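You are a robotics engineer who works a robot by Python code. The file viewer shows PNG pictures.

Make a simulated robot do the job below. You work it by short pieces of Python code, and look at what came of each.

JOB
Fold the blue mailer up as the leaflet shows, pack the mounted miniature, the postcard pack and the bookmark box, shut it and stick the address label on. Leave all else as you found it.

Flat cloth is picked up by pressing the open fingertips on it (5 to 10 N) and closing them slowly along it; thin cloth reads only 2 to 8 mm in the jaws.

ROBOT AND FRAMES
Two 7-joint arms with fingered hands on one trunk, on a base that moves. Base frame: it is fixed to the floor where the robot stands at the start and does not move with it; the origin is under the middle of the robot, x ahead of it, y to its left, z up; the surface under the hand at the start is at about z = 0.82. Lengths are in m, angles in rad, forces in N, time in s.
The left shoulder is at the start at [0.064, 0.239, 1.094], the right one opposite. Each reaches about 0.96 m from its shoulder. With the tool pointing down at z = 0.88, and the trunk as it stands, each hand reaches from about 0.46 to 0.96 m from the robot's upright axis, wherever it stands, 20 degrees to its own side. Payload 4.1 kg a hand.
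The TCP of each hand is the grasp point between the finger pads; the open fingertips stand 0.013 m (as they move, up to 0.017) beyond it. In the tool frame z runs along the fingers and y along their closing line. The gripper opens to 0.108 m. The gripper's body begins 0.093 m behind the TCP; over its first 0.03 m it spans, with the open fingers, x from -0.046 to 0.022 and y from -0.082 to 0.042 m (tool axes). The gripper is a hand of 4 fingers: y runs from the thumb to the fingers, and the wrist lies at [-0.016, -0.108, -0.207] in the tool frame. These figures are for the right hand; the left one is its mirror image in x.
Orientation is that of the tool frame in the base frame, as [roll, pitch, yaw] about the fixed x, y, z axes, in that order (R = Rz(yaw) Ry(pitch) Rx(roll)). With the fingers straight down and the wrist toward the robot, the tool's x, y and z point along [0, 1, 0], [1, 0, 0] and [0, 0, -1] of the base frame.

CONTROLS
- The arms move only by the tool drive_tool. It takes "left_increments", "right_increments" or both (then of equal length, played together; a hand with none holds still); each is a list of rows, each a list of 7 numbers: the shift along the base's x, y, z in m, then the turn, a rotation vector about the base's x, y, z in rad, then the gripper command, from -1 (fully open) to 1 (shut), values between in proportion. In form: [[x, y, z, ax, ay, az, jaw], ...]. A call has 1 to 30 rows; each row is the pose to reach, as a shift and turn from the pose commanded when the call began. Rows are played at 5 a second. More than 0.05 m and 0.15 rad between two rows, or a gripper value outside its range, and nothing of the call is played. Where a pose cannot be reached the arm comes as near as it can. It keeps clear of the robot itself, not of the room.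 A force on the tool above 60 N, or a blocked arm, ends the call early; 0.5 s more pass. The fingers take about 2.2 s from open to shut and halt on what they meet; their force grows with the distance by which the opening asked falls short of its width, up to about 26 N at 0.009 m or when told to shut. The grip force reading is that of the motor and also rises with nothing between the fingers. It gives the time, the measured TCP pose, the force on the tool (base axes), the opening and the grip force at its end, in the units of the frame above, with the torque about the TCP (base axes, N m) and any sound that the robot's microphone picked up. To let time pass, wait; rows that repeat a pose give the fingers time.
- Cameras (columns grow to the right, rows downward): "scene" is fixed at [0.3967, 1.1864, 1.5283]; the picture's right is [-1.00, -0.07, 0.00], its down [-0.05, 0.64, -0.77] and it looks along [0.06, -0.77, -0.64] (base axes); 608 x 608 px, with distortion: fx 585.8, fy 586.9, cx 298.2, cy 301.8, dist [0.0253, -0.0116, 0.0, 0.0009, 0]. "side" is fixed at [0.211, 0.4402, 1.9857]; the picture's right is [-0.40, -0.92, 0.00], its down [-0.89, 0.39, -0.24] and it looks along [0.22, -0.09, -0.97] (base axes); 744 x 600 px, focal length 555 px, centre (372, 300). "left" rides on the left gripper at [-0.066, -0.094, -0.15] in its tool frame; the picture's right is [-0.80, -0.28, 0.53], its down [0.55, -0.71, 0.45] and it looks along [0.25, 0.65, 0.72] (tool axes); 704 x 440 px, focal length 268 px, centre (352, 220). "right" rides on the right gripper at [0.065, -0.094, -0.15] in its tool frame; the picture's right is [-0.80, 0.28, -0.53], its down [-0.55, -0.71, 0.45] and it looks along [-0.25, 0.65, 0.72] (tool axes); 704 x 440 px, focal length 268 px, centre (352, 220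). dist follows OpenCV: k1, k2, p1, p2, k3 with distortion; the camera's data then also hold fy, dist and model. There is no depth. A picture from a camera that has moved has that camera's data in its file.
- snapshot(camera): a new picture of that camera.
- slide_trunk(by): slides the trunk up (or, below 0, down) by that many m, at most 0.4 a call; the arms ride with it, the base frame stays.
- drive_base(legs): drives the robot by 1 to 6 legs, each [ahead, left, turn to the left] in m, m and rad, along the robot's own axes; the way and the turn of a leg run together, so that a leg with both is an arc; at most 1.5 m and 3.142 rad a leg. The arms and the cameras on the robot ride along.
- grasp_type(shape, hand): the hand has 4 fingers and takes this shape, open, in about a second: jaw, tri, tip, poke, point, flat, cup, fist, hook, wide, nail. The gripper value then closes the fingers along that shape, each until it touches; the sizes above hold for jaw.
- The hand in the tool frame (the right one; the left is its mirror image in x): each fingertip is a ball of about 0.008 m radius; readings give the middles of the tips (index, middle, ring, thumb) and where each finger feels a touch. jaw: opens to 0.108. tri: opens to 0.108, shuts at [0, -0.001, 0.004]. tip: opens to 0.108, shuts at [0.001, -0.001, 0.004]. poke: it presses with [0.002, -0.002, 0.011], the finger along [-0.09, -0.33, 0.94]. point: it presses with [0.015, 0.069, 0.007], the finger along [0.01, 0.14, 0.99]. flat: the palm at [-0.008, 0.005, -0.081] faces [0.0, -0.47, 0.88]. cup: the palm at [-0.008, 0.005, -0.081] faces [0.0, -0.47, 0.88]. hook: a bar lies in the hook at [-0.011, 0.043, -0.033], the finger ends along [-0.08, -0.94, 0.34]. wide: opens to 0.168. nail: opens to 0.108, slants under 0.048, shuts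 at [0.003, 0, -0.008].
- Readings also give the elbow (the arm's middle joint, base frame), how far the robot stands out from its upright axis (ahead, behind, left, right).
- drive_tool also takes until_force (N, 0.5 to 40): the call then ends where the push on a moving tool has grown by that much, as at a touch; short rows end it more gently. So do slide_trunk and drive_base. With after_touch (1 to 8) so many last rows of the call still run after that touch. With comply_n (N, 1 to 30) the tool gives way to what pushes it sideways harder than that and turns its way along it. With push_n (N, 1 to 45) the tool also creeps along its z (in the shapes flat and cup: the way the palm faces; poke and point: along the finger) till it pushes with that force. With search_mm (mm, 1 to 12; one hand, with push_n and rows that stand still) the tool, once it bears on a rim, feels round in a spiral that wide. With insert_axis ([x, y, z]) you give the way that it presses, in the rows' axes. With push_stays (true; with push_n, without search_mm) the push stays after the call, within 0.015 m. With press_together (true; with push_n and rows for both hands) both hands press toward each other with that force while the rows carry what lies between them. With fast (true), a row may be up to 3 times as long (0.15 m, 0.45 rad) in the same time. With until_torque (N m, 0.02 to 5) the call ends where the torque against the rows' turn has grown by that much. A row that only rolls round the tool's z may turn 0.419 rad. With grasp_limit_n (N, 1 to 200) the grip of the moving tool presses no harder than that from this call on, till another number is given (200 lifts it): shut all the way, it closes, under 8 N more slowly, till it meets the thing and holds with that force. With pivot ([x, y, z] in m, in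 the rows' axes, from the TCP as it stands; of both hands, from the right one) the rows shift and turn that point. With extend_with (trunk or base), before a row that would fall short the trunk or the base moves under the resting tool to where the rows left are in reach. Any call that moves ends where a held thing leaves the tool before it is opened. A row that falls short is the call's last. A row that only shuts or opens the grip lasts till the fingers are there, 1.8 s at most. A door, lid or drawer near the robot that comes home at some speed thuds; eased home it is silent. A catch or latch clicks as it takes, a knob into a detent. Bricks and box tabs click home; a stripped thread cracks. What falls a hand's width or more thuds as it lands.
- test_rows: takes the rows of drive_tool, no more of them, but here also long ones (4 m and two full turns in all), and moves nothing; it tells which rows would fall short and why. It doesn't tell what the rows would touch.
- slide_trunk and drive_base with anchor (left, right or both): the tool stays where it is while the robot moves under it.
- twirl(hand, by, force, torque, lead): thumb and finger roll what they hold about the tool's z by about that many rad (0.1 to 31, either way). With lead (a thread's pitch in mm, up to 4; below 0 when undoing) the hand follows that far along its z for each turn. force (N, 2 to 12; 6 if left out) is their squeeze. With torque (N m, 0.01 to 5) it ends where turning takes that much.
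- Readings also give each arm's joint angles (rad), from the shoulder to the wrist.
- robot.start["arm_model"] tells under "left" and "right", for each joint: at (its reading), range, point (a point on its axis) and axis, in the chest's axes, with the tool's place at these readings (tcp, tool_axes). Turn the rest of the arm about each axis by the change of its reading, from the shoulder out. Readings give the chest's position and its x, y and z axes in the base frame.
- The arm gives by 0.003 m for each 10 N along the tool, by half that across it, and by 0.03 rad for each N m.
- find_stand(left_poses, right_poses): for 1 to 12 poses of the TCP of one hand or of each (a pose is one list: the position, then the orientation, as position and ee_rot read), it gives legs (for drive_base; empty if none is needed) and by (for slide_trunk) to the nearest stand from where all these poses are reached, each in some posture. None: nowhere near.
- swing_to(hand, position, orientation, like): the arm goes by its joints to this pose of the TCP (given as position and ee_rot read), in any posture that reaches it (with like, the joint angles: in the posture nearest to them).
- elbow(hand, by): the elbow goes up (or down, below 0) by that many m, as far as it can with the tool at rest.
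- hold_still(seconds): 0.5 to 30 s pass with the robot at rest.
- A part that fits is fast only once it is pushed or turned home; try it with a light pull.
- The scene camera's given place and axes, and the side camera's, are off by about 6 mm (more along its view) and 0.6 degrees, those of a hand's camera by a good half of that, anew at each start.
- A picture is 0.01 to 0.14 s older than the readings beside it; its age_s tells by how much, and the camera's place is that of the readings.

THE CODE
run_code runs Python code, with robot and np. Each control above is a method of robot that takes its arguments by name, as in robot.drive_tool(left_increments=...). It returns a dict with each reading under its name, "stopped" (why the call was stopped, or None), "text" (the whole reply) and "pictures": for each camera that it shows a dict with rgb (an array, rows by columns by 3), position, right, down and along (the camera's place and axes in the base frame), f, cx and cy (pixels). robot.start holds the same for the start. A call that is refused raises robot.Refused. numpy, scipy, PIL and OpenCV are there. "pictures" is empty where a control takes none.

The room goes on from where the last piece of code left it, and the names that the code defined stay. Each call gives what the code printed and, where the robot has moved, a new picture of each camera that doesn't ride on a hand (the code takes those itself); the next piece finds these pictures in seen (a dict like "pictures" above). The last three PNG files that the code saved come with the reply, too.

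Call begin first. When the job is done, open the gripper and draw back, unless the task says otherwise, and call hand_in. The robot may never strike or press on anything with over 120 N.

Request:
begin()

```text
The code runs in /workdir/runs/start0.
t: 0.0
left_position: [0.3819, 0.5571, 1.0744]
left_ee_rot: [-3.14, 0.004, 1.571]
left_force: [1.1, 0.4, -0.1]
left_torque: [-0.02, -0.02, 0.02]
left_finger_gap: 0.1077
left_finger_force: 0.1
left_shape: jaw
left_fingertips: [[-0.0088, 0.061, 0.0037], [0.0104, 0.0625, 0.0036], [0.0283, 0.0617, -0.0002], [0.0066, -0.0602, 0.0019]]
left_joint angles: [-0.286, 1.354, 1.056, 2.236, 1.597, -1.721, 0.429]
left_elbow: [0.0334, 0.6194, 1.0419]
right_position: [0.5615, 0.0047, 1.1139]
right_ee_rot: [-3.14, 0.001, 1.569]
right_force: [0.4, 0.3, -0.5]
right_torque: [-0.01, 0.04, 0.0]
right_finger_gap: 0.1077
right_finger_force: 0.0
right_shape: jaw
right_fingertips: [[0.0084, 0.0609, 0.0044], [-0.0103, 0.0614, 0.0039], [-0.0283, 0.062, 0.0004], [-0.0073, -0.0607, 0.0016]]
right_joint angles: [1.799, 0.782, -1.119, 2.115, 1.358, -1.724, 1.688]
right_elbow: [0.4308, -0.3483, 1.2543]
trunk travel left (down, up): [-0.6, 0.34]
robot x, y, heading: [-0.0027, -0.0008, 0.001]
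stands out: [0.644, 0.289, 0.689, 0.411]
chest position: [0.0035, 0.0014, 1.0938]
chest axes: [[1.0, 0.0, -0.0028], [0.0, 1.0, -0.0019], [0.0028, 0.0019, 1.0]]
at 0 s; pictures: scene, side
```

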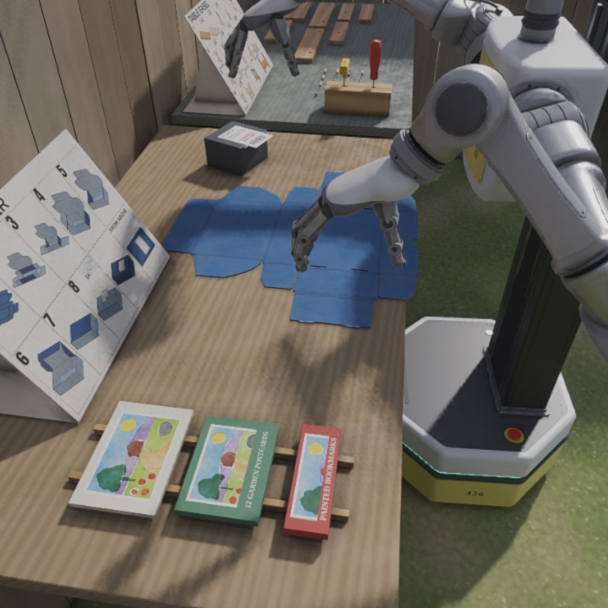

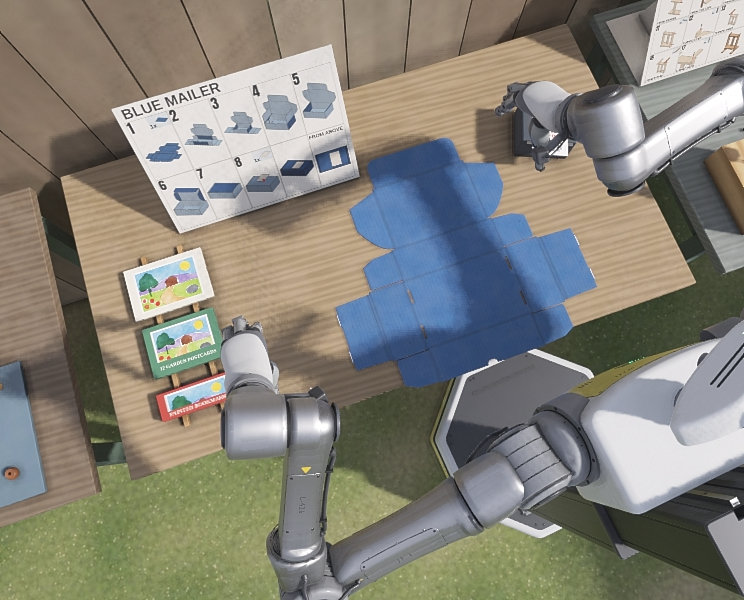

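```python
from PIL import Image
import cv2, json, os
print(robot.start.keys())
print(robot.start['arm_model'])
for k,v in robot.start['pictures'].items():
    print(k, {a:(b if a!='rgb' else b.shape) for a,b in v.items()})
def save(rgb,name,crop=None,s=1):
    im=Image.fromarray(np.asarray(rgb).astype(np.uint8))
    if crop: im=im.crop(crop)
    if s!=1: im=im.resize((int(im.width*s),int(im.height*s)),Image.LANCZOS)
    im.save(name)
r=robot.snapshot(camera='left'); print(r['text']); 
L=r['pictures']['left']; save(L['rgb'],'l.png',s=1.5)
r=robot.snapshot(camera='right'); R_=r['pictures']['right']; save(R_['rgb'],'r.png',s=1.5)
save(robot.start['pictures']['side']['rgb'],'leaf.png',(100,35,370,245),4)
```

```text
dict_keys(['stopped', 'text', 't', 'left_position', 'left_ee_rot', 'left_force', 'left_torque', 'left_finger_gap', 'left_finger_force', 'left_shape', 'left_fingertips', 'left_joint angles', 'left_elbow', 'right_position', 'right_ee_rot', 'right_force', 'right_torque', 'right_finger_gap', 'right_finger_force', 'right_shape', 'right_fingertips', 'right_joint angles', 'right_elbow', 'trunk travel left (down, up)', 'robot x, y, heading', 'stands out', 'chest position', 'chest axes', 'pictures', 'arm_model'])
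{'left': {'at': [-0.28641, 1.35438, 1.0554, 2.23524, 1.59663, -1.72142, 0.42883], 'range': [[-1.15192, 2.96706], [-0.40143, 2.56563], [-2.56563, 2.56563], [0.03491, 2.51327], [-2.86234, 2.86234], [-2.00713, 2.00713], [-3.00197, 3.00197]], 'point': [[0.0669, 0.1636, 0.0008], [0.0608, 0.2369, 0.0018], [0.0448, 0.3484, -0.0205], [0.0291, 0.6161, -0.0508], [0.105, 0.6012, 0.0278], [0.2668, 0.5677, 0.1931], [0.3001, 0.5678, 0.1494]], 'axis': [[0.0008, -0.9548, -0.2973], [0.96, 0.084, -0.2671], [0.139, -0.9711, 0.1941], [0.7155, -0.037, -0.6976], [-0.6247, 0.4131, -0.6626], [-0.331, -0.9087, -0.2544], [-0.6054, -0.0023, 0.7959]], 'slides': [False, False, False, False, False, False, False], 'tcp': [0.376, 0.5521, -0.0134], 'tool_axes': [[0.0001, 1.0, 0.0029], [1.0, -0.0001, 0.0045], [0.0045, 0.0029, -1.0]]}, 'right': {'at': [1.80013, 0.78243, -1.11945, 2.11482, 1.35822, -1.72386, 1.68791], 'range': [[-1.15192, 2.96706], [-0.40143, 2.56563], [-2.56563, 2.56563], [0.03491, 2.51327], [-2.86234, 2.86234], [-2.00713, 2.00713], [-3.00197, 3.00197]], 'point': [[0.0669, -0.1678, 0.0002], [0.088, -0.2335, 0.0256], [0.187, -0.2776, 0.0636], [0.4276, -0.3518, 0.1607], [0.4365, -0.2436, 0.1797], [0.4468, -0.0157, 0.231], [0.4801, -0.0156, 0.1872]], 'axis': [[-0.0008, -0.9559, 0.2937], [0.23, -0.286, -0.9302], [0.8618, -0.3843, 0.3312], [-0.4042, -0.1255, 0.906], [-0.1837, 0.9815, 0.054], [0.7906, 0.1149, 0.6014], [0.6053, 0.0018, -0.796]], 'slides': [False, False, False, False, False, False, False], 'tcp': [0.5559, 0.001, 0.0245], 'tool_axes': [[0.0004, 1.0, 0.0026], [1.0, -0.0004, 0.0043], [0.0043, 0.0026, -1.0]]}}
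scene {'position': array([0.3967, 1.1864, 1.5283]), 'right': array([-0.9973, -0.0731,  0.    ]), 'down': array([-0.0468,  0.6383, -0.7683]), 'along': array([ 0.0562, -0.7663, -0.64  ]), 'f': 585.8, 'cx': 298.2, 'cy': 301.8, 'fy': 586.9, 'dist': array([ 0.0253, -0.0116,  0.    ,  0.0009,  0.    ]), 'model': 'radial', 'age_s': 0.061, 'rgb': (608, 608, 3)}
right {'position': array([0.4692, 0.0713, 1.2644]), 'right': array([ 0.2832, -0.7968,  0.5339]), 'down': array([-0.7069, -0.5496, -0.4453]), 'along': array([ 0.6482, -0.2512, -0.7189]), 'f': 268.1, 'cx': 352.0, 'cy': 220.0, 'age_s': 0.018, 'rgb': (440, 704, 3)}
left {'position': array([0.2896, 0.4918, 1.2255]), 'right': array([-0.2843, -0.7973, -0.5324]), 'down': array([-0.7063,  0.5498, -0.4461]), 'along': array([ 0.6483,  0.2492, -0.7194]), 'f': 268.1, 'cx': 352.0, 'cy': 220.0, 'age_s': 0.034, 'rgb': (440, 704, 3)}
side {'position': array([0.211 , 0.4402, 1.9857]), 'right': array([-0.3985, -0.9172,  0.    ]), 'down': array([-0.8912,  0.3872, -0.2363]), 'along': array([ 0.2168, -0.0942, -0.9717]), 'f': 554.9, 'cx': 372.0, 'cy': 300.0, 'age_s': 0.052, 'rgb': (600, 744, 3)}
taken
at 0 s; pictures: l.png, r.png, leaf.png
```

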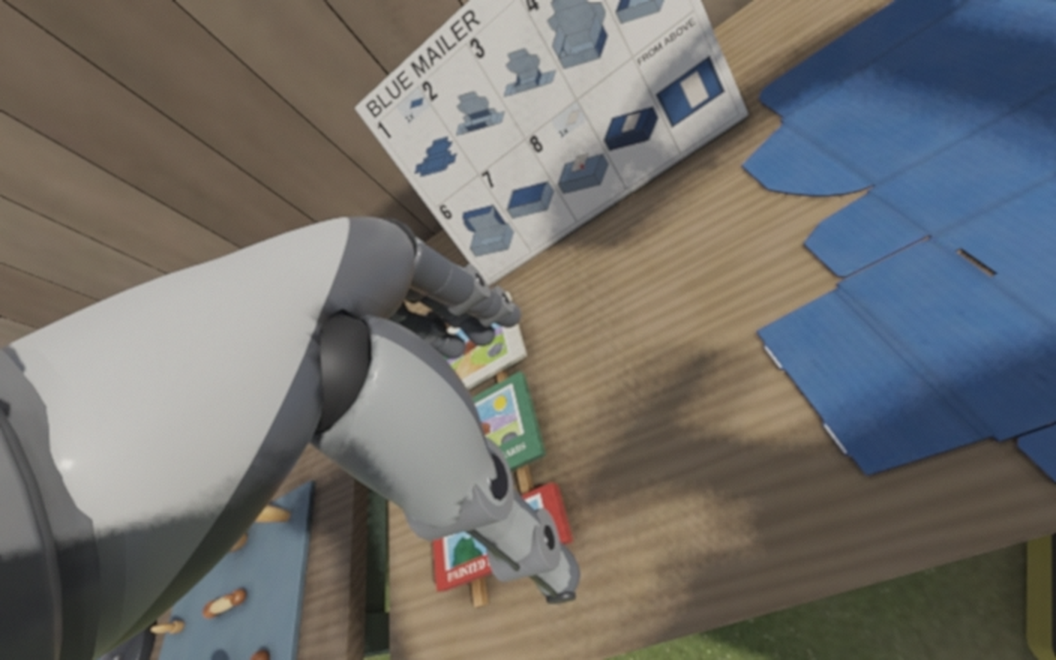

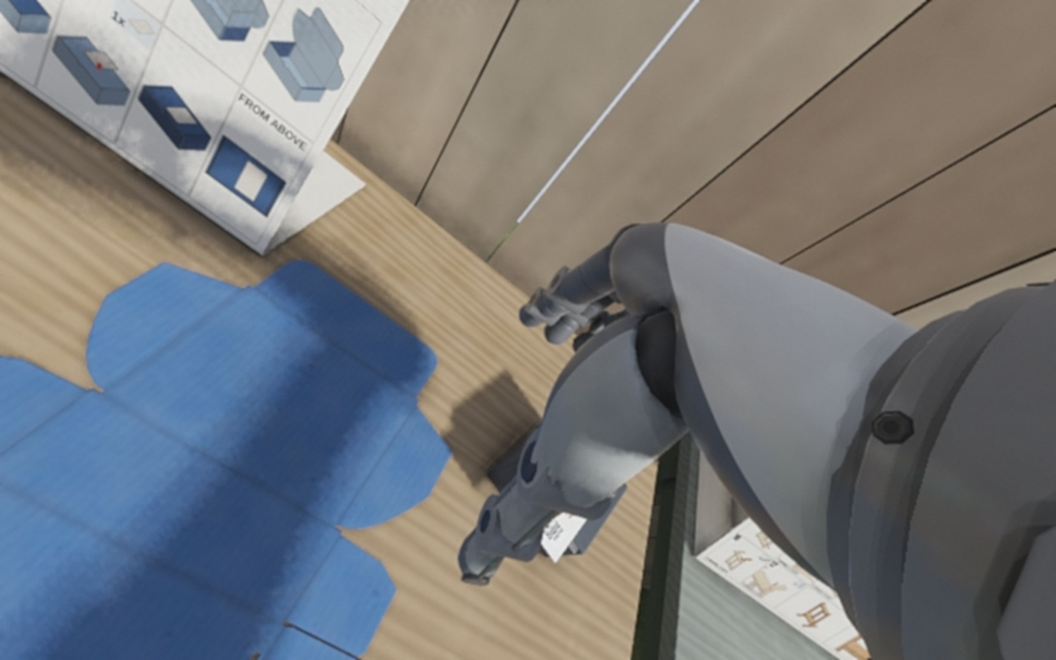

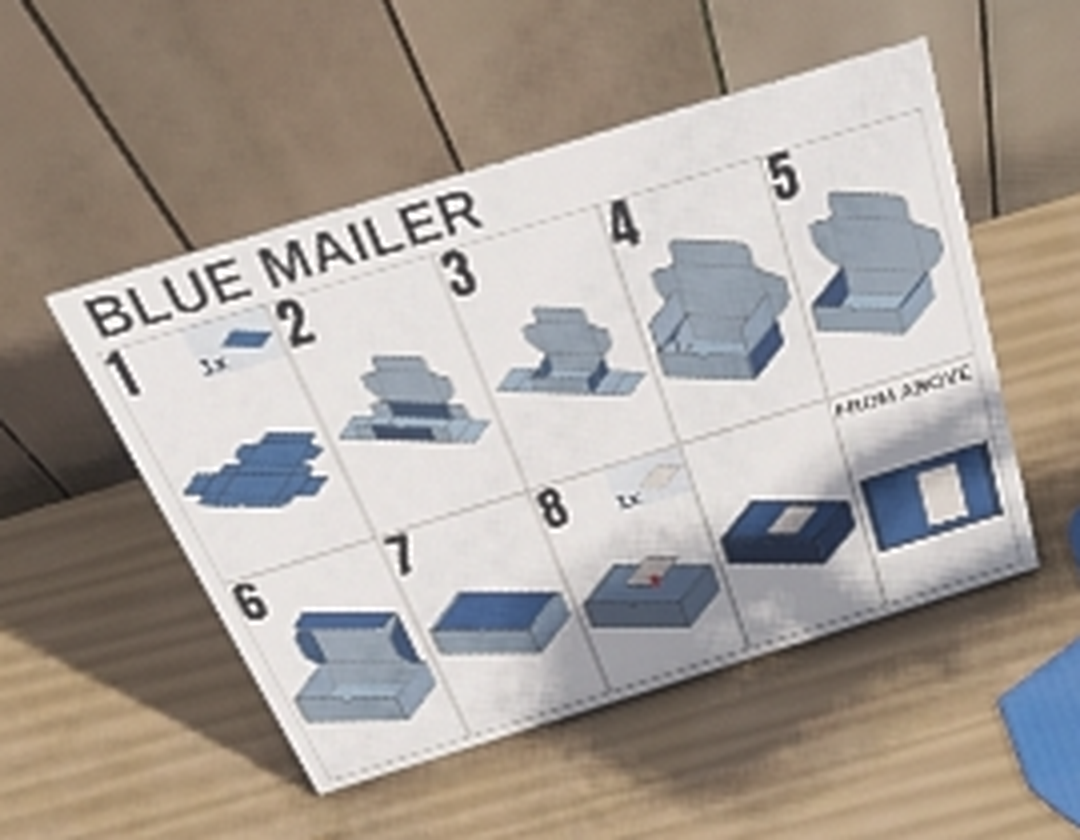

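```python
from scipy.spatial.transform import Rotation as Rot
np.set_printoptions(precision=4,suppress=True,linewidth=150)
def ray(c,u,v):
    fy=c.get('fy',c['f'])
    if 'dist' in c:
        K=np.array([[c['f'],0,c['cx']],[0,fy,c['cy']],[0,0,1]])
        p=cv2.undistortPoints(np.array([[[u,v]]],float),K,np.array(c['dist']))[0,0]
        x,y=p
    else:
        x=(u-c['cx'])/c['f']; y=(v-c['cy'])/fy
    d=np.array(c['along'])+x*np.array(c['right'])+y*np.array(c['down'])
    return np.array(c['position']),d/np.linalg.norm(d)
def onz(c,u,v,z=0.82):
    o,d=ray(c,u,v); return o+d*(z-o[2])/d[2]
def proj(c,P):
    P=np.atleast_2d(np.array(P,float))-np.array(c['position'])
    X=np.stack([P@np.array(c['right']),P@np.array(c['down']),P@np.array(c['along'])],1)
    x=X[:,0]/X[:,2]; y=X[:,1]/X[:,2]
    if 'dist' in c:
        k1,k2,p1,p2,k3=c['dist']; r2=x*x+y*y; rad=1+k1*r2+k2*r2*r2+k3*r2**3
        x,y=x*rad+2*p1*x*y+p2*(r2+2*x*x), y*rad+p1*(r2+2*y*y)+2*p2*x*y
    return np.stack([c['cx']+c['f']*x,c['cy']+c.get('fy',c['f'])*y],1)
def tri(obs):
    A=np.zeros((3,3));b=np.zeros(3)
    rs=[ray(*o) for o in obs]
    for o,d in rs:
        M=np.eye(3)-np.outer(d,d);A+=M;b+=M@o
    p=np.linalg.solve(A,b)
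    return p,[round(float(np.linalg.norm(np.cross(p-o,d))),4) for o,d in rs]
def ortho(c,x0,x1,y0,y1,z=0.82,res=0.001,grid=0.05,name=None):
    # picture: up = +x, left = +y
    xs=np.arange(x1,x0,-res); ys=np.arange(y1,y0,-res)
    X,Y=np.meshgrid(xs,ys,indexing='ij')
    P=np.stack([X.ravel(),Y.ravel(),np.full(X.size,z)],1)
    uv=proj(c,P).astype(np.float32)
    im=cv2.remap(np.asarray(c['rgb']).astype(np.uint8),uv[:,0].reshape(X.shape),uv[:,1].reshape(X.shape),cv2.INTER_CUBIC)
    if grid:
        for x in np.arange(np.ceil(x0/grid)*grid,x1,grid):
            r=int(round((x1-x)/res)); 
            cv2.line(im,(0,r),(12,r),(255,255,0),1); cv2.putText(im,'%.2f'%x,(14,r+4),0,0.4,(255,255,0),1)
            for y in np.arange(np.ceil(y0/grid)*grid,y1,grid):
                cc=int(round((y1-y)/res)); cv2.drawMarker(im,(cc,r),(255,255,0),cv2.MARKER_CROSS,5,1)
        for y in np.arange(np.ceil(y0/grid)*grid,y1,grid):
            cc=int(round((y1-y)/res)); cv2.putText(im,'%.2f'%y,(cc-14,12),0,0.4,(255,255,0),1)
    if name: Image.fromarray(im).save(name)
    return im
S0=robot.start['pictures']
ortho(S0['side'],0.15,0.85,-0.25,0.95,name='o1.png')
ortho(S0['scene'],0.15,0.85,-0.25,0.95,name='o2.png')
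for nm,a,b in [('leafL',(180,233),(80,422)),('leafR',(359,177),(169,258)),('leafTR',(331,45),(66,130))]:
    print(nm,tri([(S0['side'],*a),(S0['scene'],*b)]))
```

```text
leafL (array([0.7672, 0.6546, 0.8352]), [0.0069, 0.0069])
leafR (array([0.7322, 0.2432, 0.8416]), [0.0055, 0.0055])
leafTR (array([0.8799, 0.2303, 1.0993]), [0.0037, 0.0037])
at 0 s; pictures: o1.png, o2.png
```

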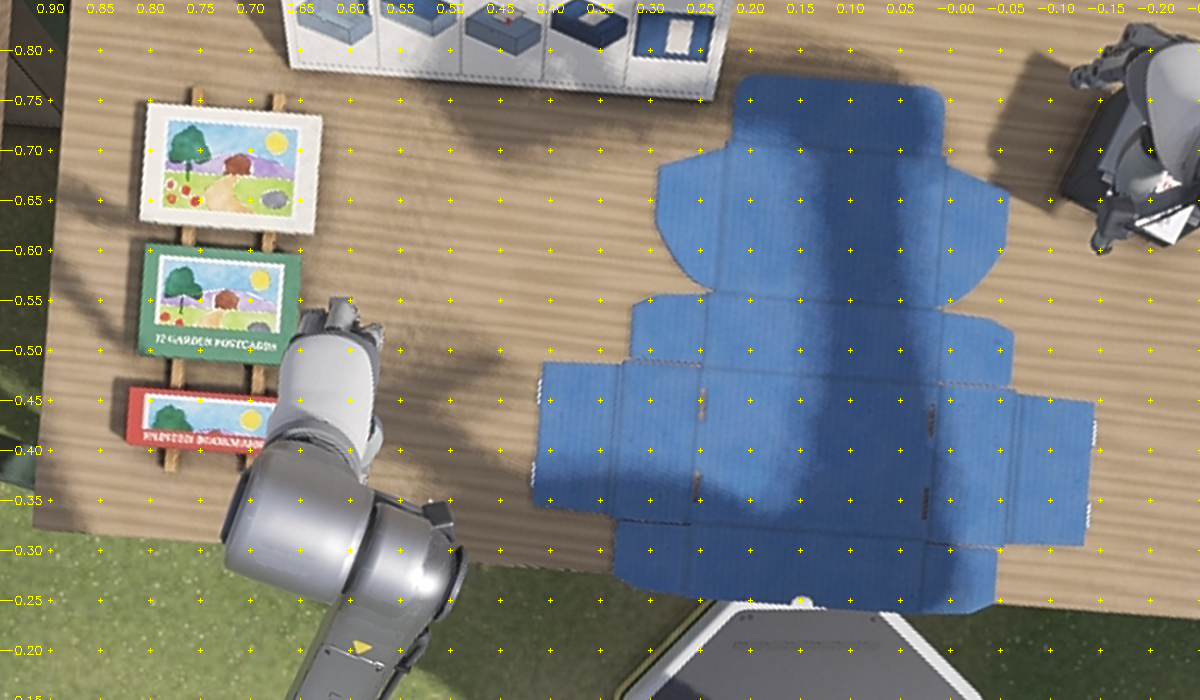

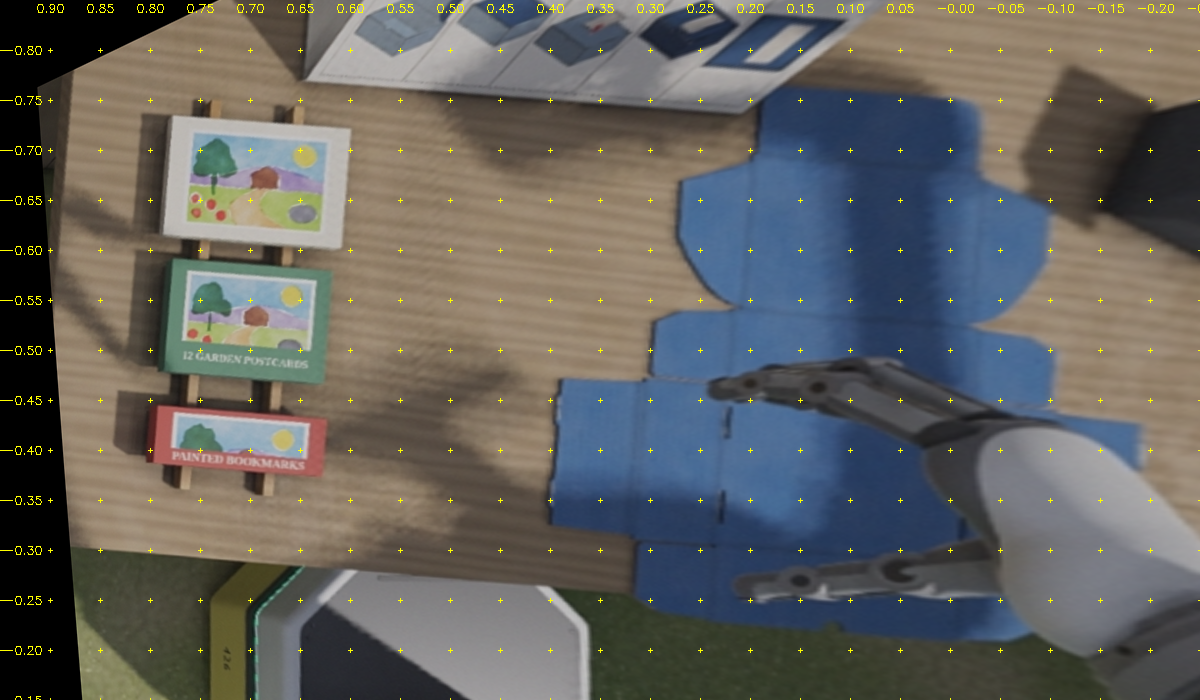

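```python
ST={'last':robot.start}
JAW={'left':-1.0,'right':-1.0}
def upd(r):
    if 'left_position' in r: ST['last']=r
    return r
def pose(h):
    r=ST['last']; return np.array(r[h+'_position'],float), Rot.from_euler('xyz',r[h+'_ee_rot'])
RD=Rot.from_matrix(np.array([[0,1,0],[1,0,0],[0,0,-1]],float).T)
def rv(ax,deg):
    a={'x':[1,0,0],'y':[0,1,0],'z':[0,0,1]}[ax] if isinstance(ax,str) else ax
    a=np.array(a,float); return Rot.from_rotvec(a/np.linalg.norm(a)*np.radians(deg))
def brief(r,hs=('left','right')):
    s='t=%.1f stopped=%s'%(r['t'],r['stopped'])
    for h in hs:
        s+='\n %s p=%s rot=%s F=%s T=%s gap=%.4f ff=%.1f'%(h,np.array(r[h+'_position']),np.array(r[h+'_ee_rot']),r[h+'_force'],r[h+'_torque'],r[h+'_finger_gap'],r[h+'_finger_force'])
    for l in r['text'].split('\n'):
        k=l.split(':')[0]
        if not any(k.endswith(e) for e in ['position','ee_rot','force','torque','gap','shape','fingertips','angles','elbow','axes','stands out','heading','up)']) and k!='t': s+='\n  | '+l
    print(s)
def mkrows(h,wps,step=0.03,astep=0.12):
    p0,R0=pose(h); rows=[]; p,R,j=p0,R0,JAW[h]
    for w in wps:
        p1=p if w[0] is None else np.array(w[0],float); R1=R if w[1] is None else w[1]; j1=j if len(w)<3 or w[2] is None else w[2]
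        dr=(R1*R.inv()).as_rotvec()
        n=max(1,int(np.ceil(max(np.linalg.norm(p1-p)/step,np.linalg.norm(dr)/astep)-1e-6)))
        for i in range(1,n+1):
            t=i/n; Ri=Rot.from_rotvec(dr*t)*R
            rows.append(list(p+(p1-p)*t-p0)+list((Ri*R0.inv()).as_rotvec())+[j+(j1-j)*t])
        p,R,j=p1,R1,j1
    return [[float(x) for x in r] for r in rows]
def go(h,p=None,R=None,jaw=None,step=0.03,astep=0.12,q=False,**kw):
    return path(h,[(p,R,jaw)],step,astep,q,**kw)
def path(h,wps,step=0.03,astep=0.12,q=False,**kw):
    rows=mkrows(h,wps,step,astep)
    while True:
        ch=rows[:30]; rows=rows[30:]
        r=upd(robot.drive_tool(**{h+'_increments':ch},**kw)); JAW[h]=ch[-1][6]
        if r['stopped'] or not rows: break
        b=ch[-1]; Rb=Rot.from_rotvec(b[3:6])
        rows=[list(np.array(x[:3])-b[:3])+list((Rot.from_rotvec(x[3:6])*Rb.inv()).as_rotvec())+[x[6]] for x in rows]
        rows=[[float(x) for x in r_] for r_ in rows]
    if not q or r['stopped']: brief(r,(h,))
    return r
def test(h,wps):
    rows=mkrows(h,wps,10,10)
    r=robot.test_rows(**{h+'_increments':rows}); print(r['text']); return r
def snap(c,name=None,s=1.5):
    p=robot.snapshot(camera=c)['pictures'][c]
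    if name: save(p['rgb'],name,s=s)
    return p
CAMP={'left':np.array([-0.066,-0.094,-0.15]),'right':np.array([0.065,-0.094,-0.15])}
Rl=rv('z',-22)*rv('y',-10)*RD
for y in (0.52,):
    pc=np.array([0.56,y,1.13]); p=pc-Rl.apply(CAMP['left']); print(p)
    test('left',[(p,Rl)])
```

```text
[0.6947 0.5368 0.9986]
every row is in reach
left fingertips at the last pose, as now bent (base frame): [[0.747, 0.504, 1.007], [0.755, 0.521, 1.008], [0.761, 0.538, 1.012], [0.641, 0.564, 0.988]]
at 0 s; pictures: scene, side
```

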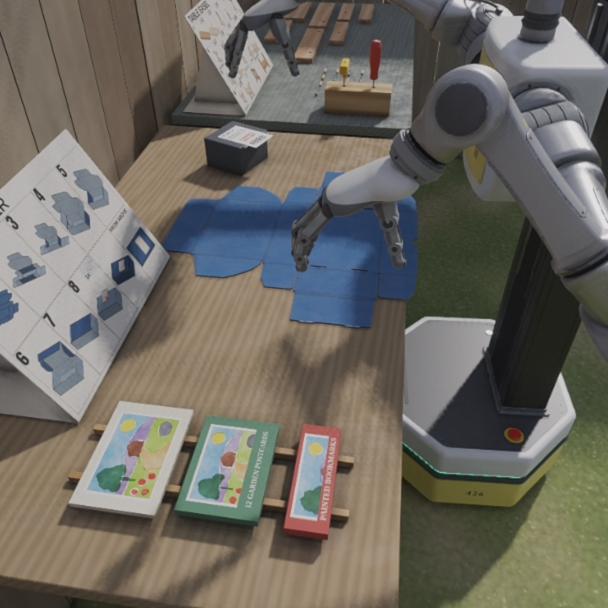

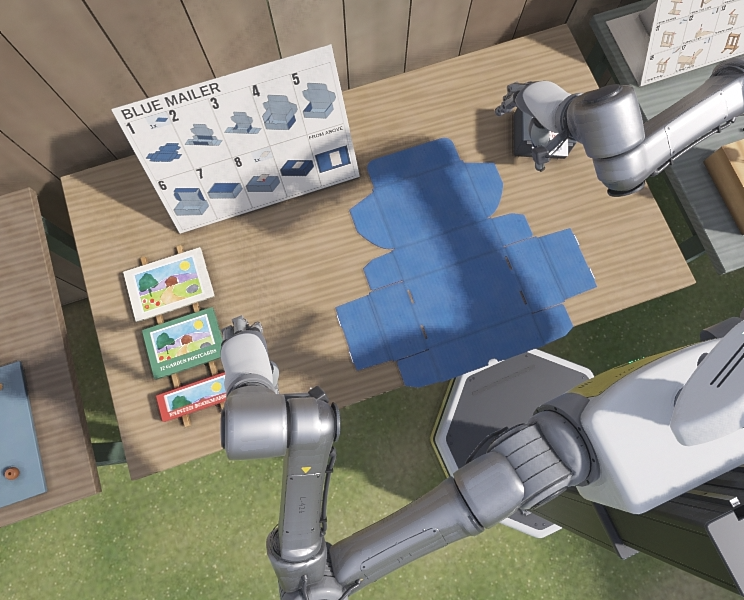

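```python
Rl=RD
go('left',[0.66,0.60,0.98],Rl)
A1=snap('left','a1.png',2)
go('left',[0.66,0.45,0.98],Rl)
A2=snap('left','a2.png',2)
```

```text
t=2.6 stopped=None
 left p=[0.6587 0.6017 0.9816] rot=[-3.138  0.002  1.571] F=[0.5, -0.1, -0.1] T=[0.0, 0.01, 0.0] gap=0.1078 ff=0.1
  | left joints allow a turn about the tool's z of: [1.222, -2.618]
t=4.3 stopped=None
 left p=[0.6606 0.4449 0.977 ] rot=[ 3.137 -0.007  1.571] F=[-0.1, -0.5, -0.4] T=[0.01, 0.01, 0.0] gap=0.1078 ff=0.0
  | left joints allow a turn about the tool's z of: [2.094, -2.967]
at 4 s; pictures: scene, side, a1.png, a2.png
```

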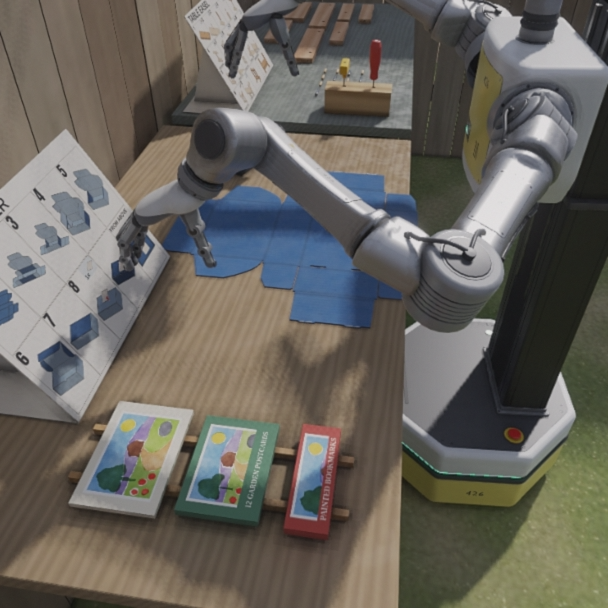

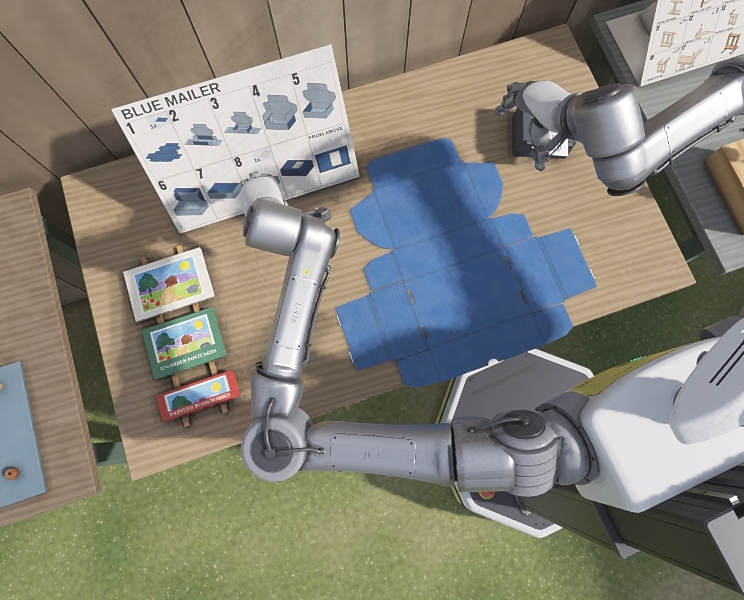

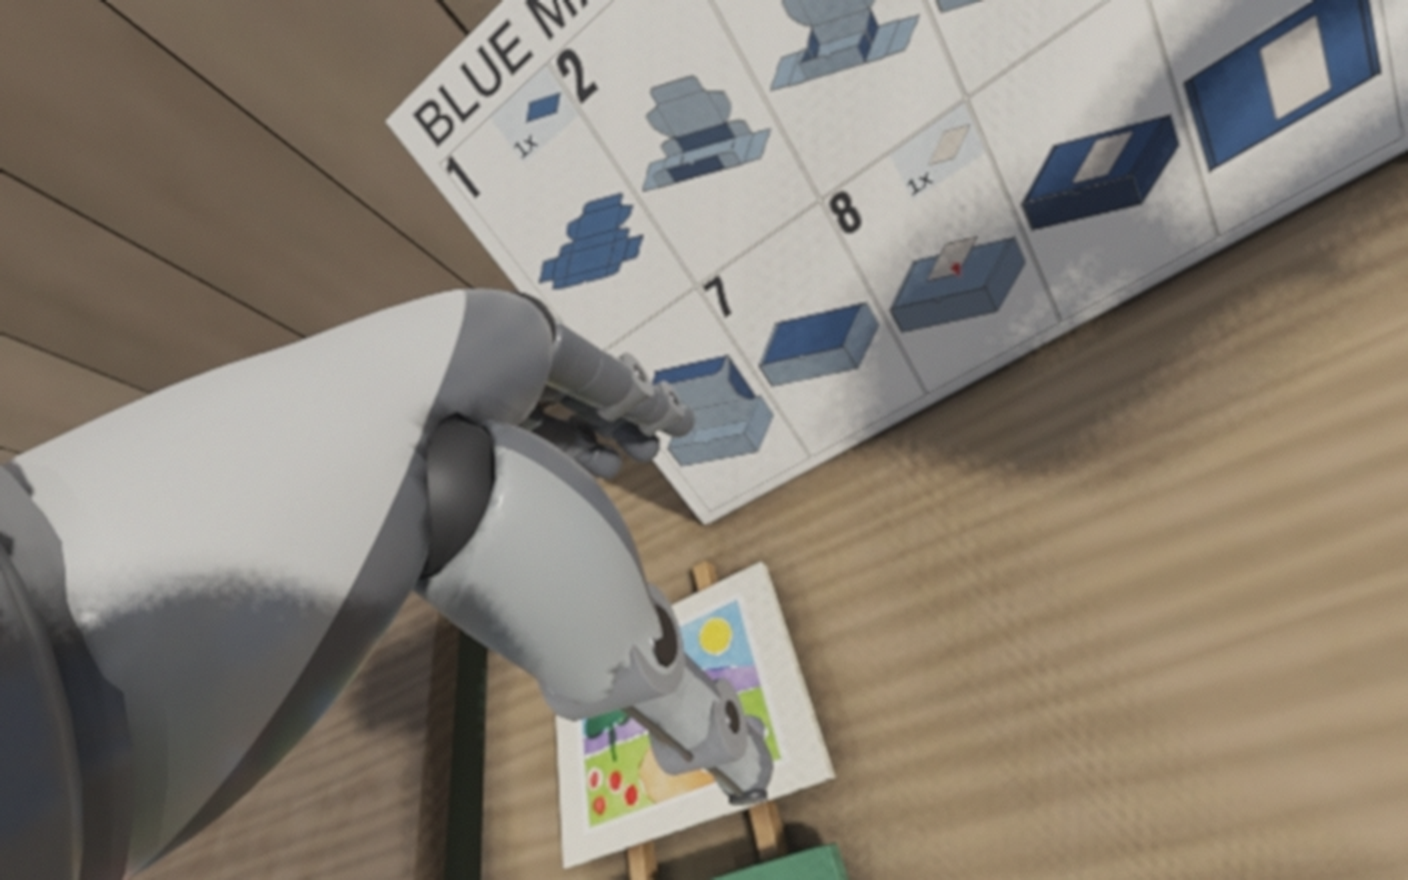

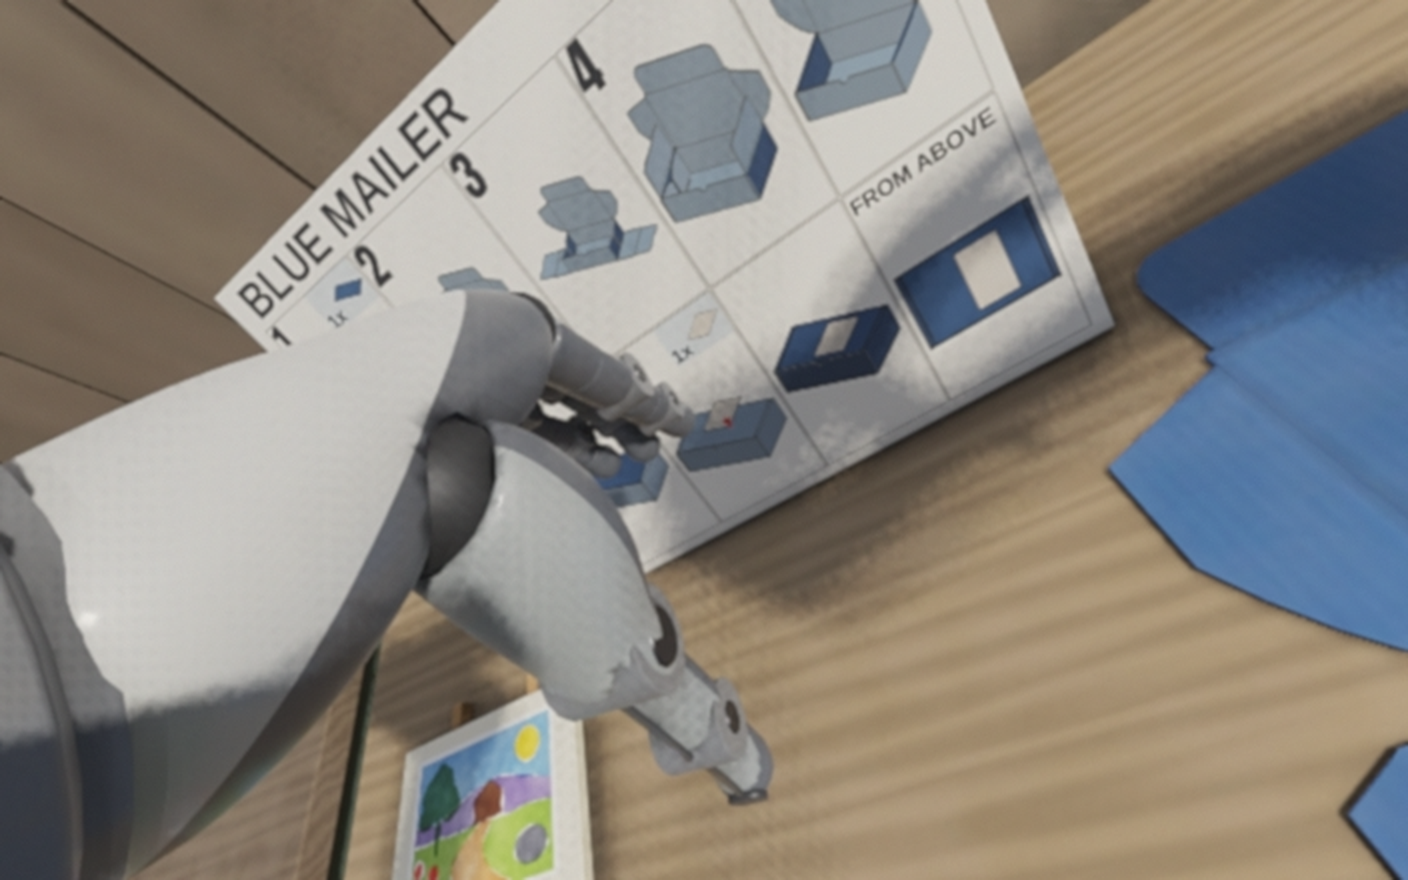

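```python
TL=tri([(A1,388/2,122/2),(A2,215/2,298/2)]); print(TL)
BL=tri([(A1,706/2,523/2),(S0['side'],180,233)]); print(BL)
print(onz(A1,706/2,523/2), onz(A2,1114/2,324/2))
go('left',[0.72,0.60,1.03],RD)
A3=snap('left')
go('left',[0.72,0.46,1.03],RD)
A4=snap('left')
go('left',[0.72,0.33,1.03],RD)
A5=snap('left')
save(A3['rgb'],'a3.png',(150,0,704,330),2.5);save(A4['rgb'],'a4.png',(150,0,704,330),2.5);save(A5['rgb'],'a5.png',(150,0,704,330),2.5)
```

```text
(array([0.9171, 0.647 , 1.0934]), [0.0012, 0.0012])
(array([0.7714, 0.6576, 0.8354]), [0.004, 0.004])
[0.7781 0.666  0.82  ] [0.7431 0.2369 0.82  ]
t=7.0 stopped=None
 left p=[0.7197 0.6034 1.0323] rot=[-3.139  0.005  1.569] F=[-0.1, 0.0, -0.2] T=[-0.03, 0.0, -0.04] gap=0.1078 ff=0.1
  | left joints allow a turn about the tool's z of: [0.698, -1.92]
t=8.5 stopped=None
 left p=[0.7213 0.4561 1.0329] rot=[-3.141 -0.002  1.572] F=[0.0, -0.1, -0.8] T=[-0.01, -0.02, 0.0] gap=0.1078 ff=0.1
  | left joints allow a turn about the tool's z of: [1.396, -2.443]
t=9.9 stopped=None
 left p=[0.7211 0.3309 1.0286] rot=[-3.141  0.     1.572] F=[0.2, 0.2, -0.4] T=[0.0, -0.01, 0.0] gap=0.1078 ff=0.1
  | left joints allow a turn about the tool's z of: [1.92, -2.443]
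at 10 s; pictures: scene, side, a3.png, a4.png, a5.png
```

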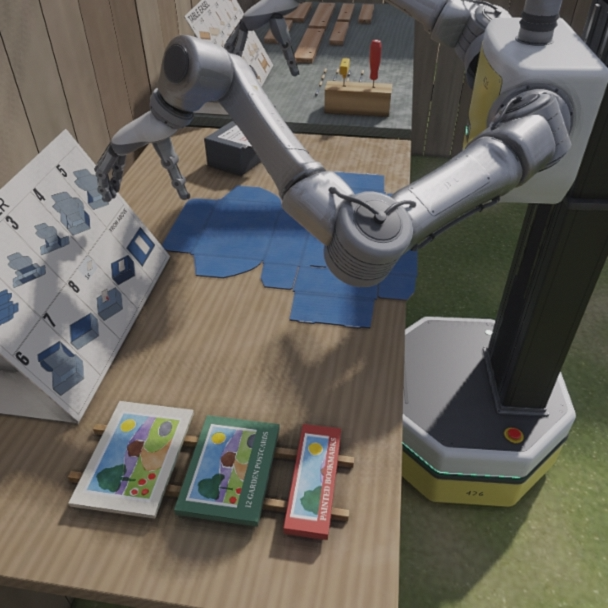

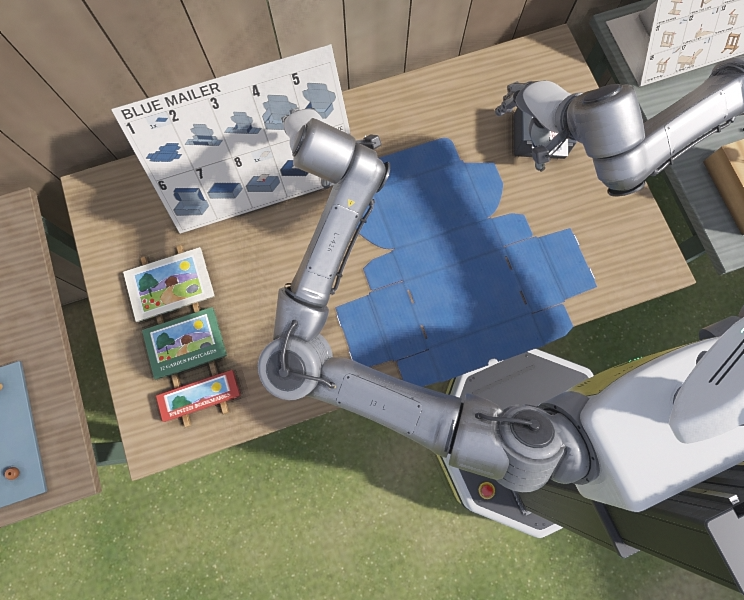

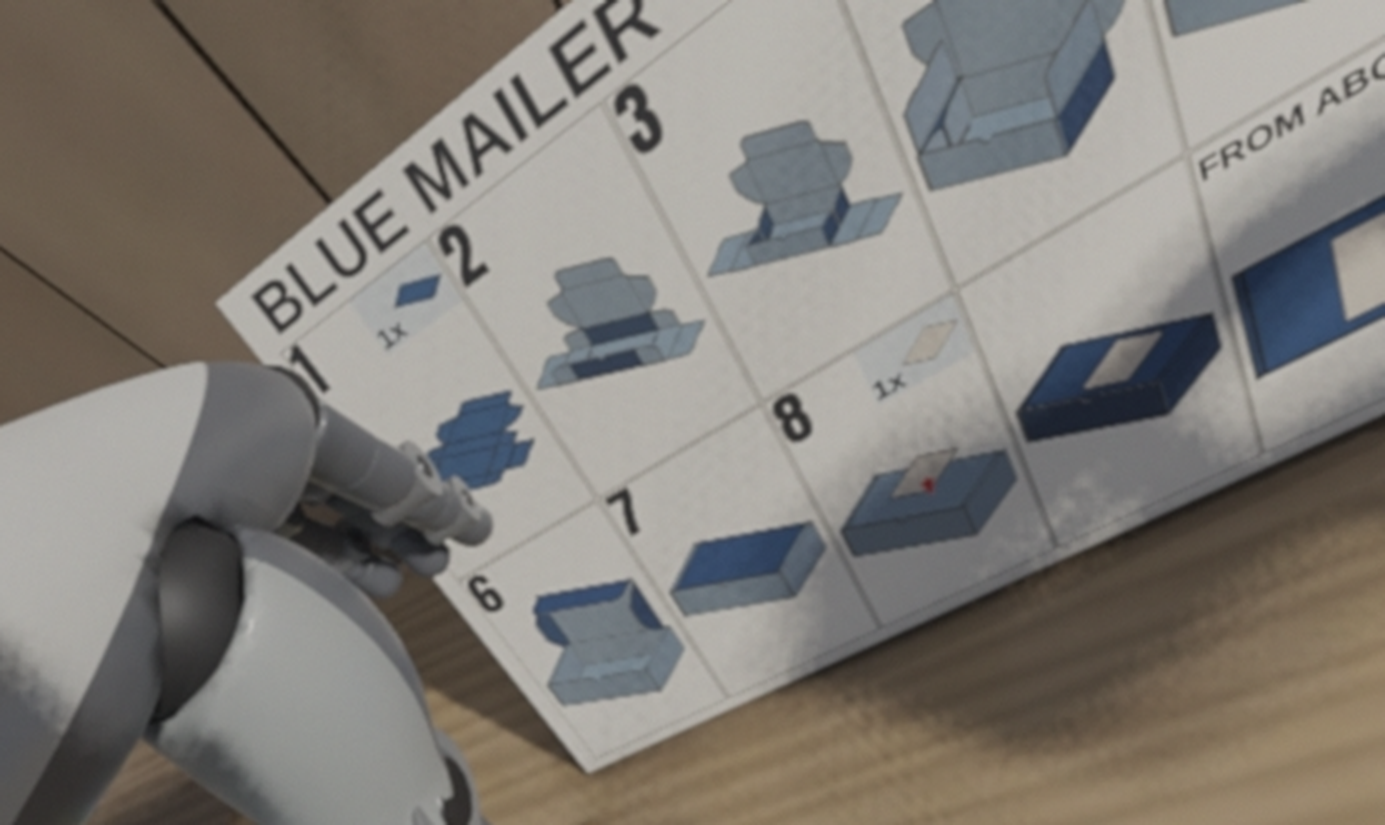

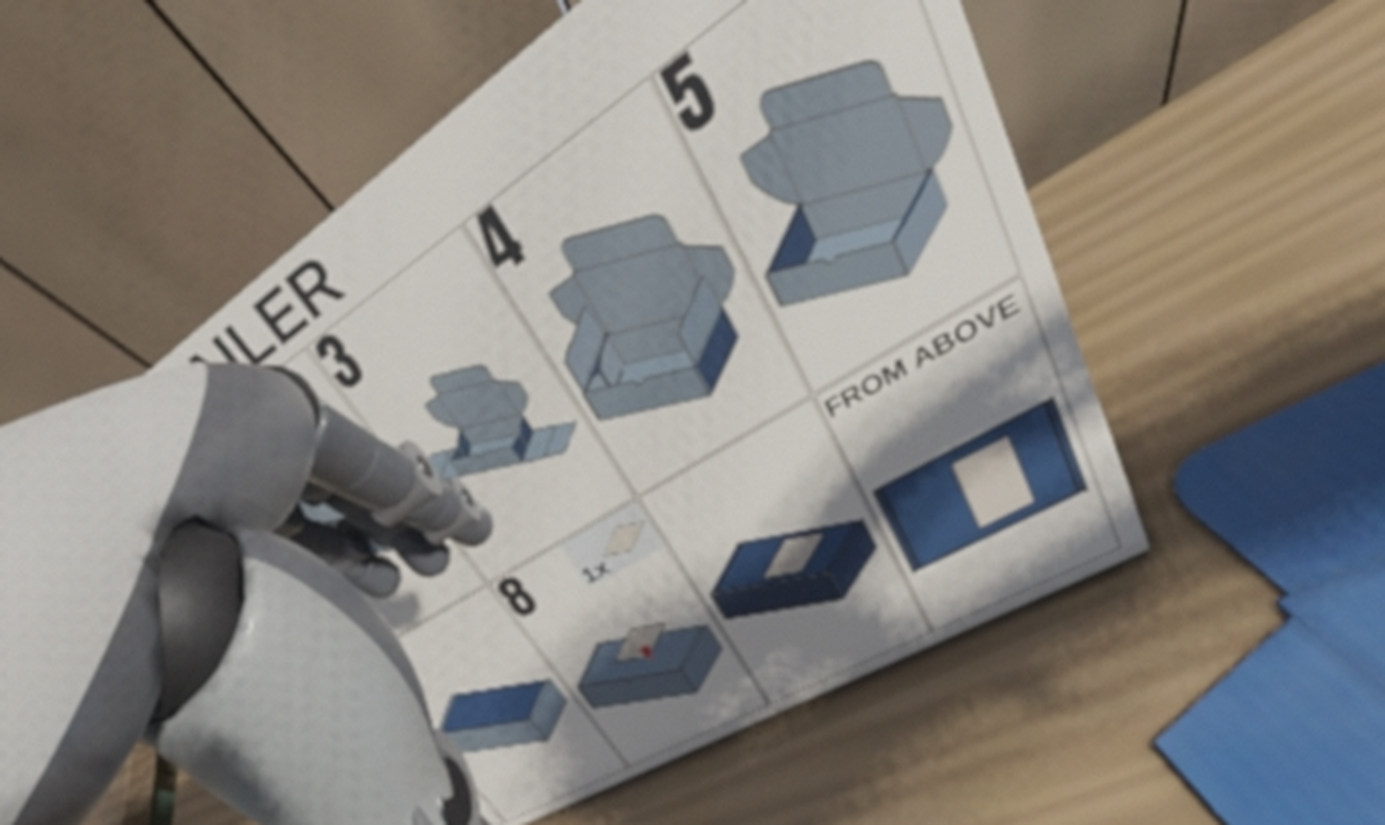

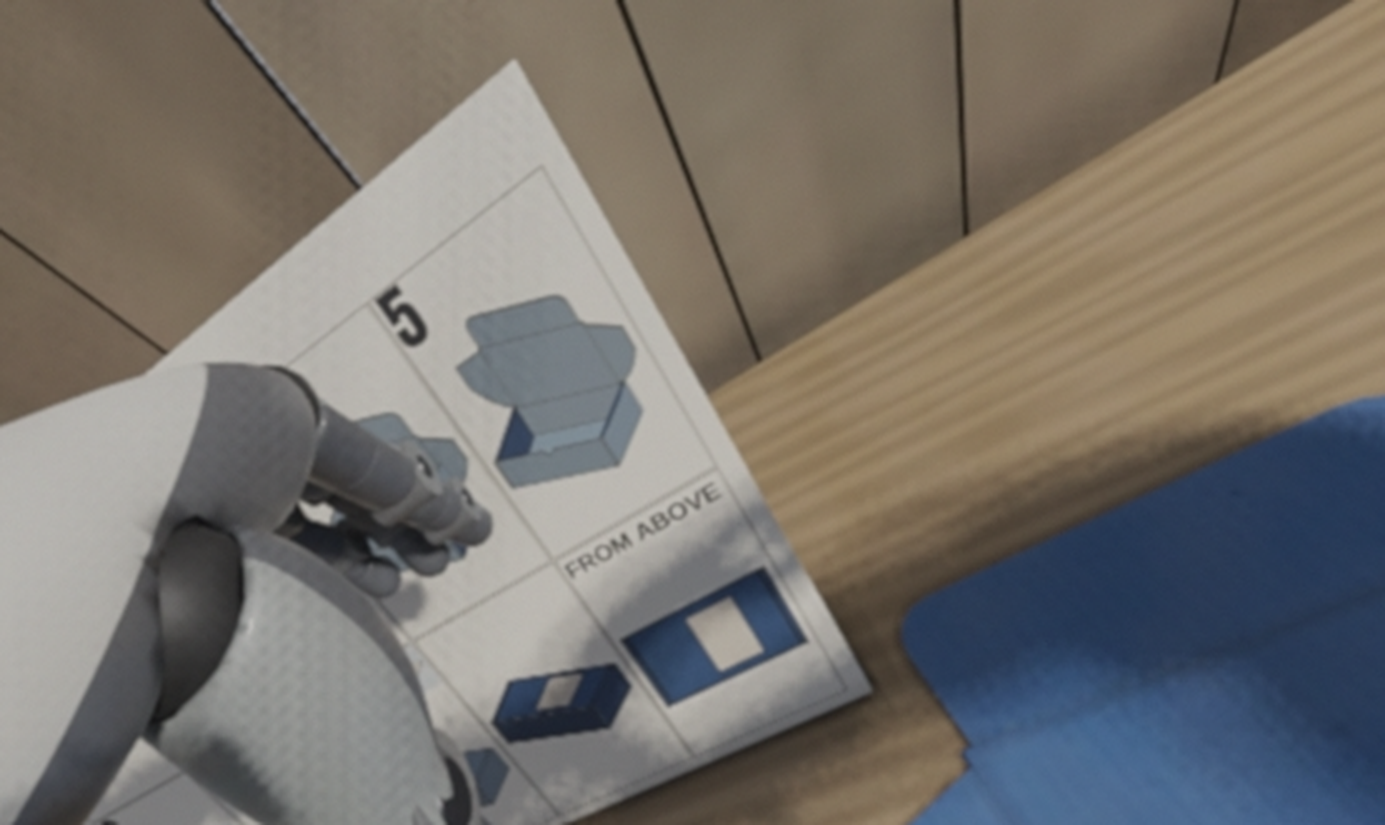

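```python
def pp(u,v): return (150+u/2.5,v/2.5)
TR=tri([(A5,*pp(515,60)),(S0['side'],331,45)]);print(TR)
BR=tri([(A5,*pp(873,692)),(A4,*pp(1149,548)),(A2,557,162)]);print(BR)
BL=tri([(A3,*pp(590,773)),(A1,353,261.5),(L,489/1.5,287/1.5)]);print(BL)
TL=tri([(A1,388/2,122/2),(A2,215/2,298/2),(A3,*pp(216,303))]); print(TL)
def rectq(c,O,U,V,W,H):
    a,b=np.meshgrid(np.linspace(0,1,W),np.linspace(0,1,H))
    P=O+a.reshape(-1,1)*U+b.reshape(-1,1)*V
    uv=proj(c,P).astype(np.float32)
    return cv2.remap(np.asarray(c['rgb']).astype(np.uint8),uv[:,0].reshape(H,W),uv[:,1].reshape(H,W),cv2.INTER_CUBIC)
U=BR[0]-BL[0];V=BL[0]-TL[0]
Image.fromarray(rectq(A3,TL[0],U,V,1400,1000)).save('a3.png')
Image.fromarray(rectq(A4,TL[0],U,V,1400,1000)).save('a4.png')
```

```text
(array([0.8943, 0.2277, 1.0863]), [0.0004, 0.0004])
(array([0.7344, 0.2443, 0.8341]), [0.0005, 0.0011, 0.0009])
(array([0.7719, 0.6628, 0.8278]), [0.0008, 0.0008, 0.0008])
(array([0.9158, 0.6465, 1.0932]), [0.0009, 0.0015, 0.0006])
at 10 s; pictures: a3.png, a4.png
```

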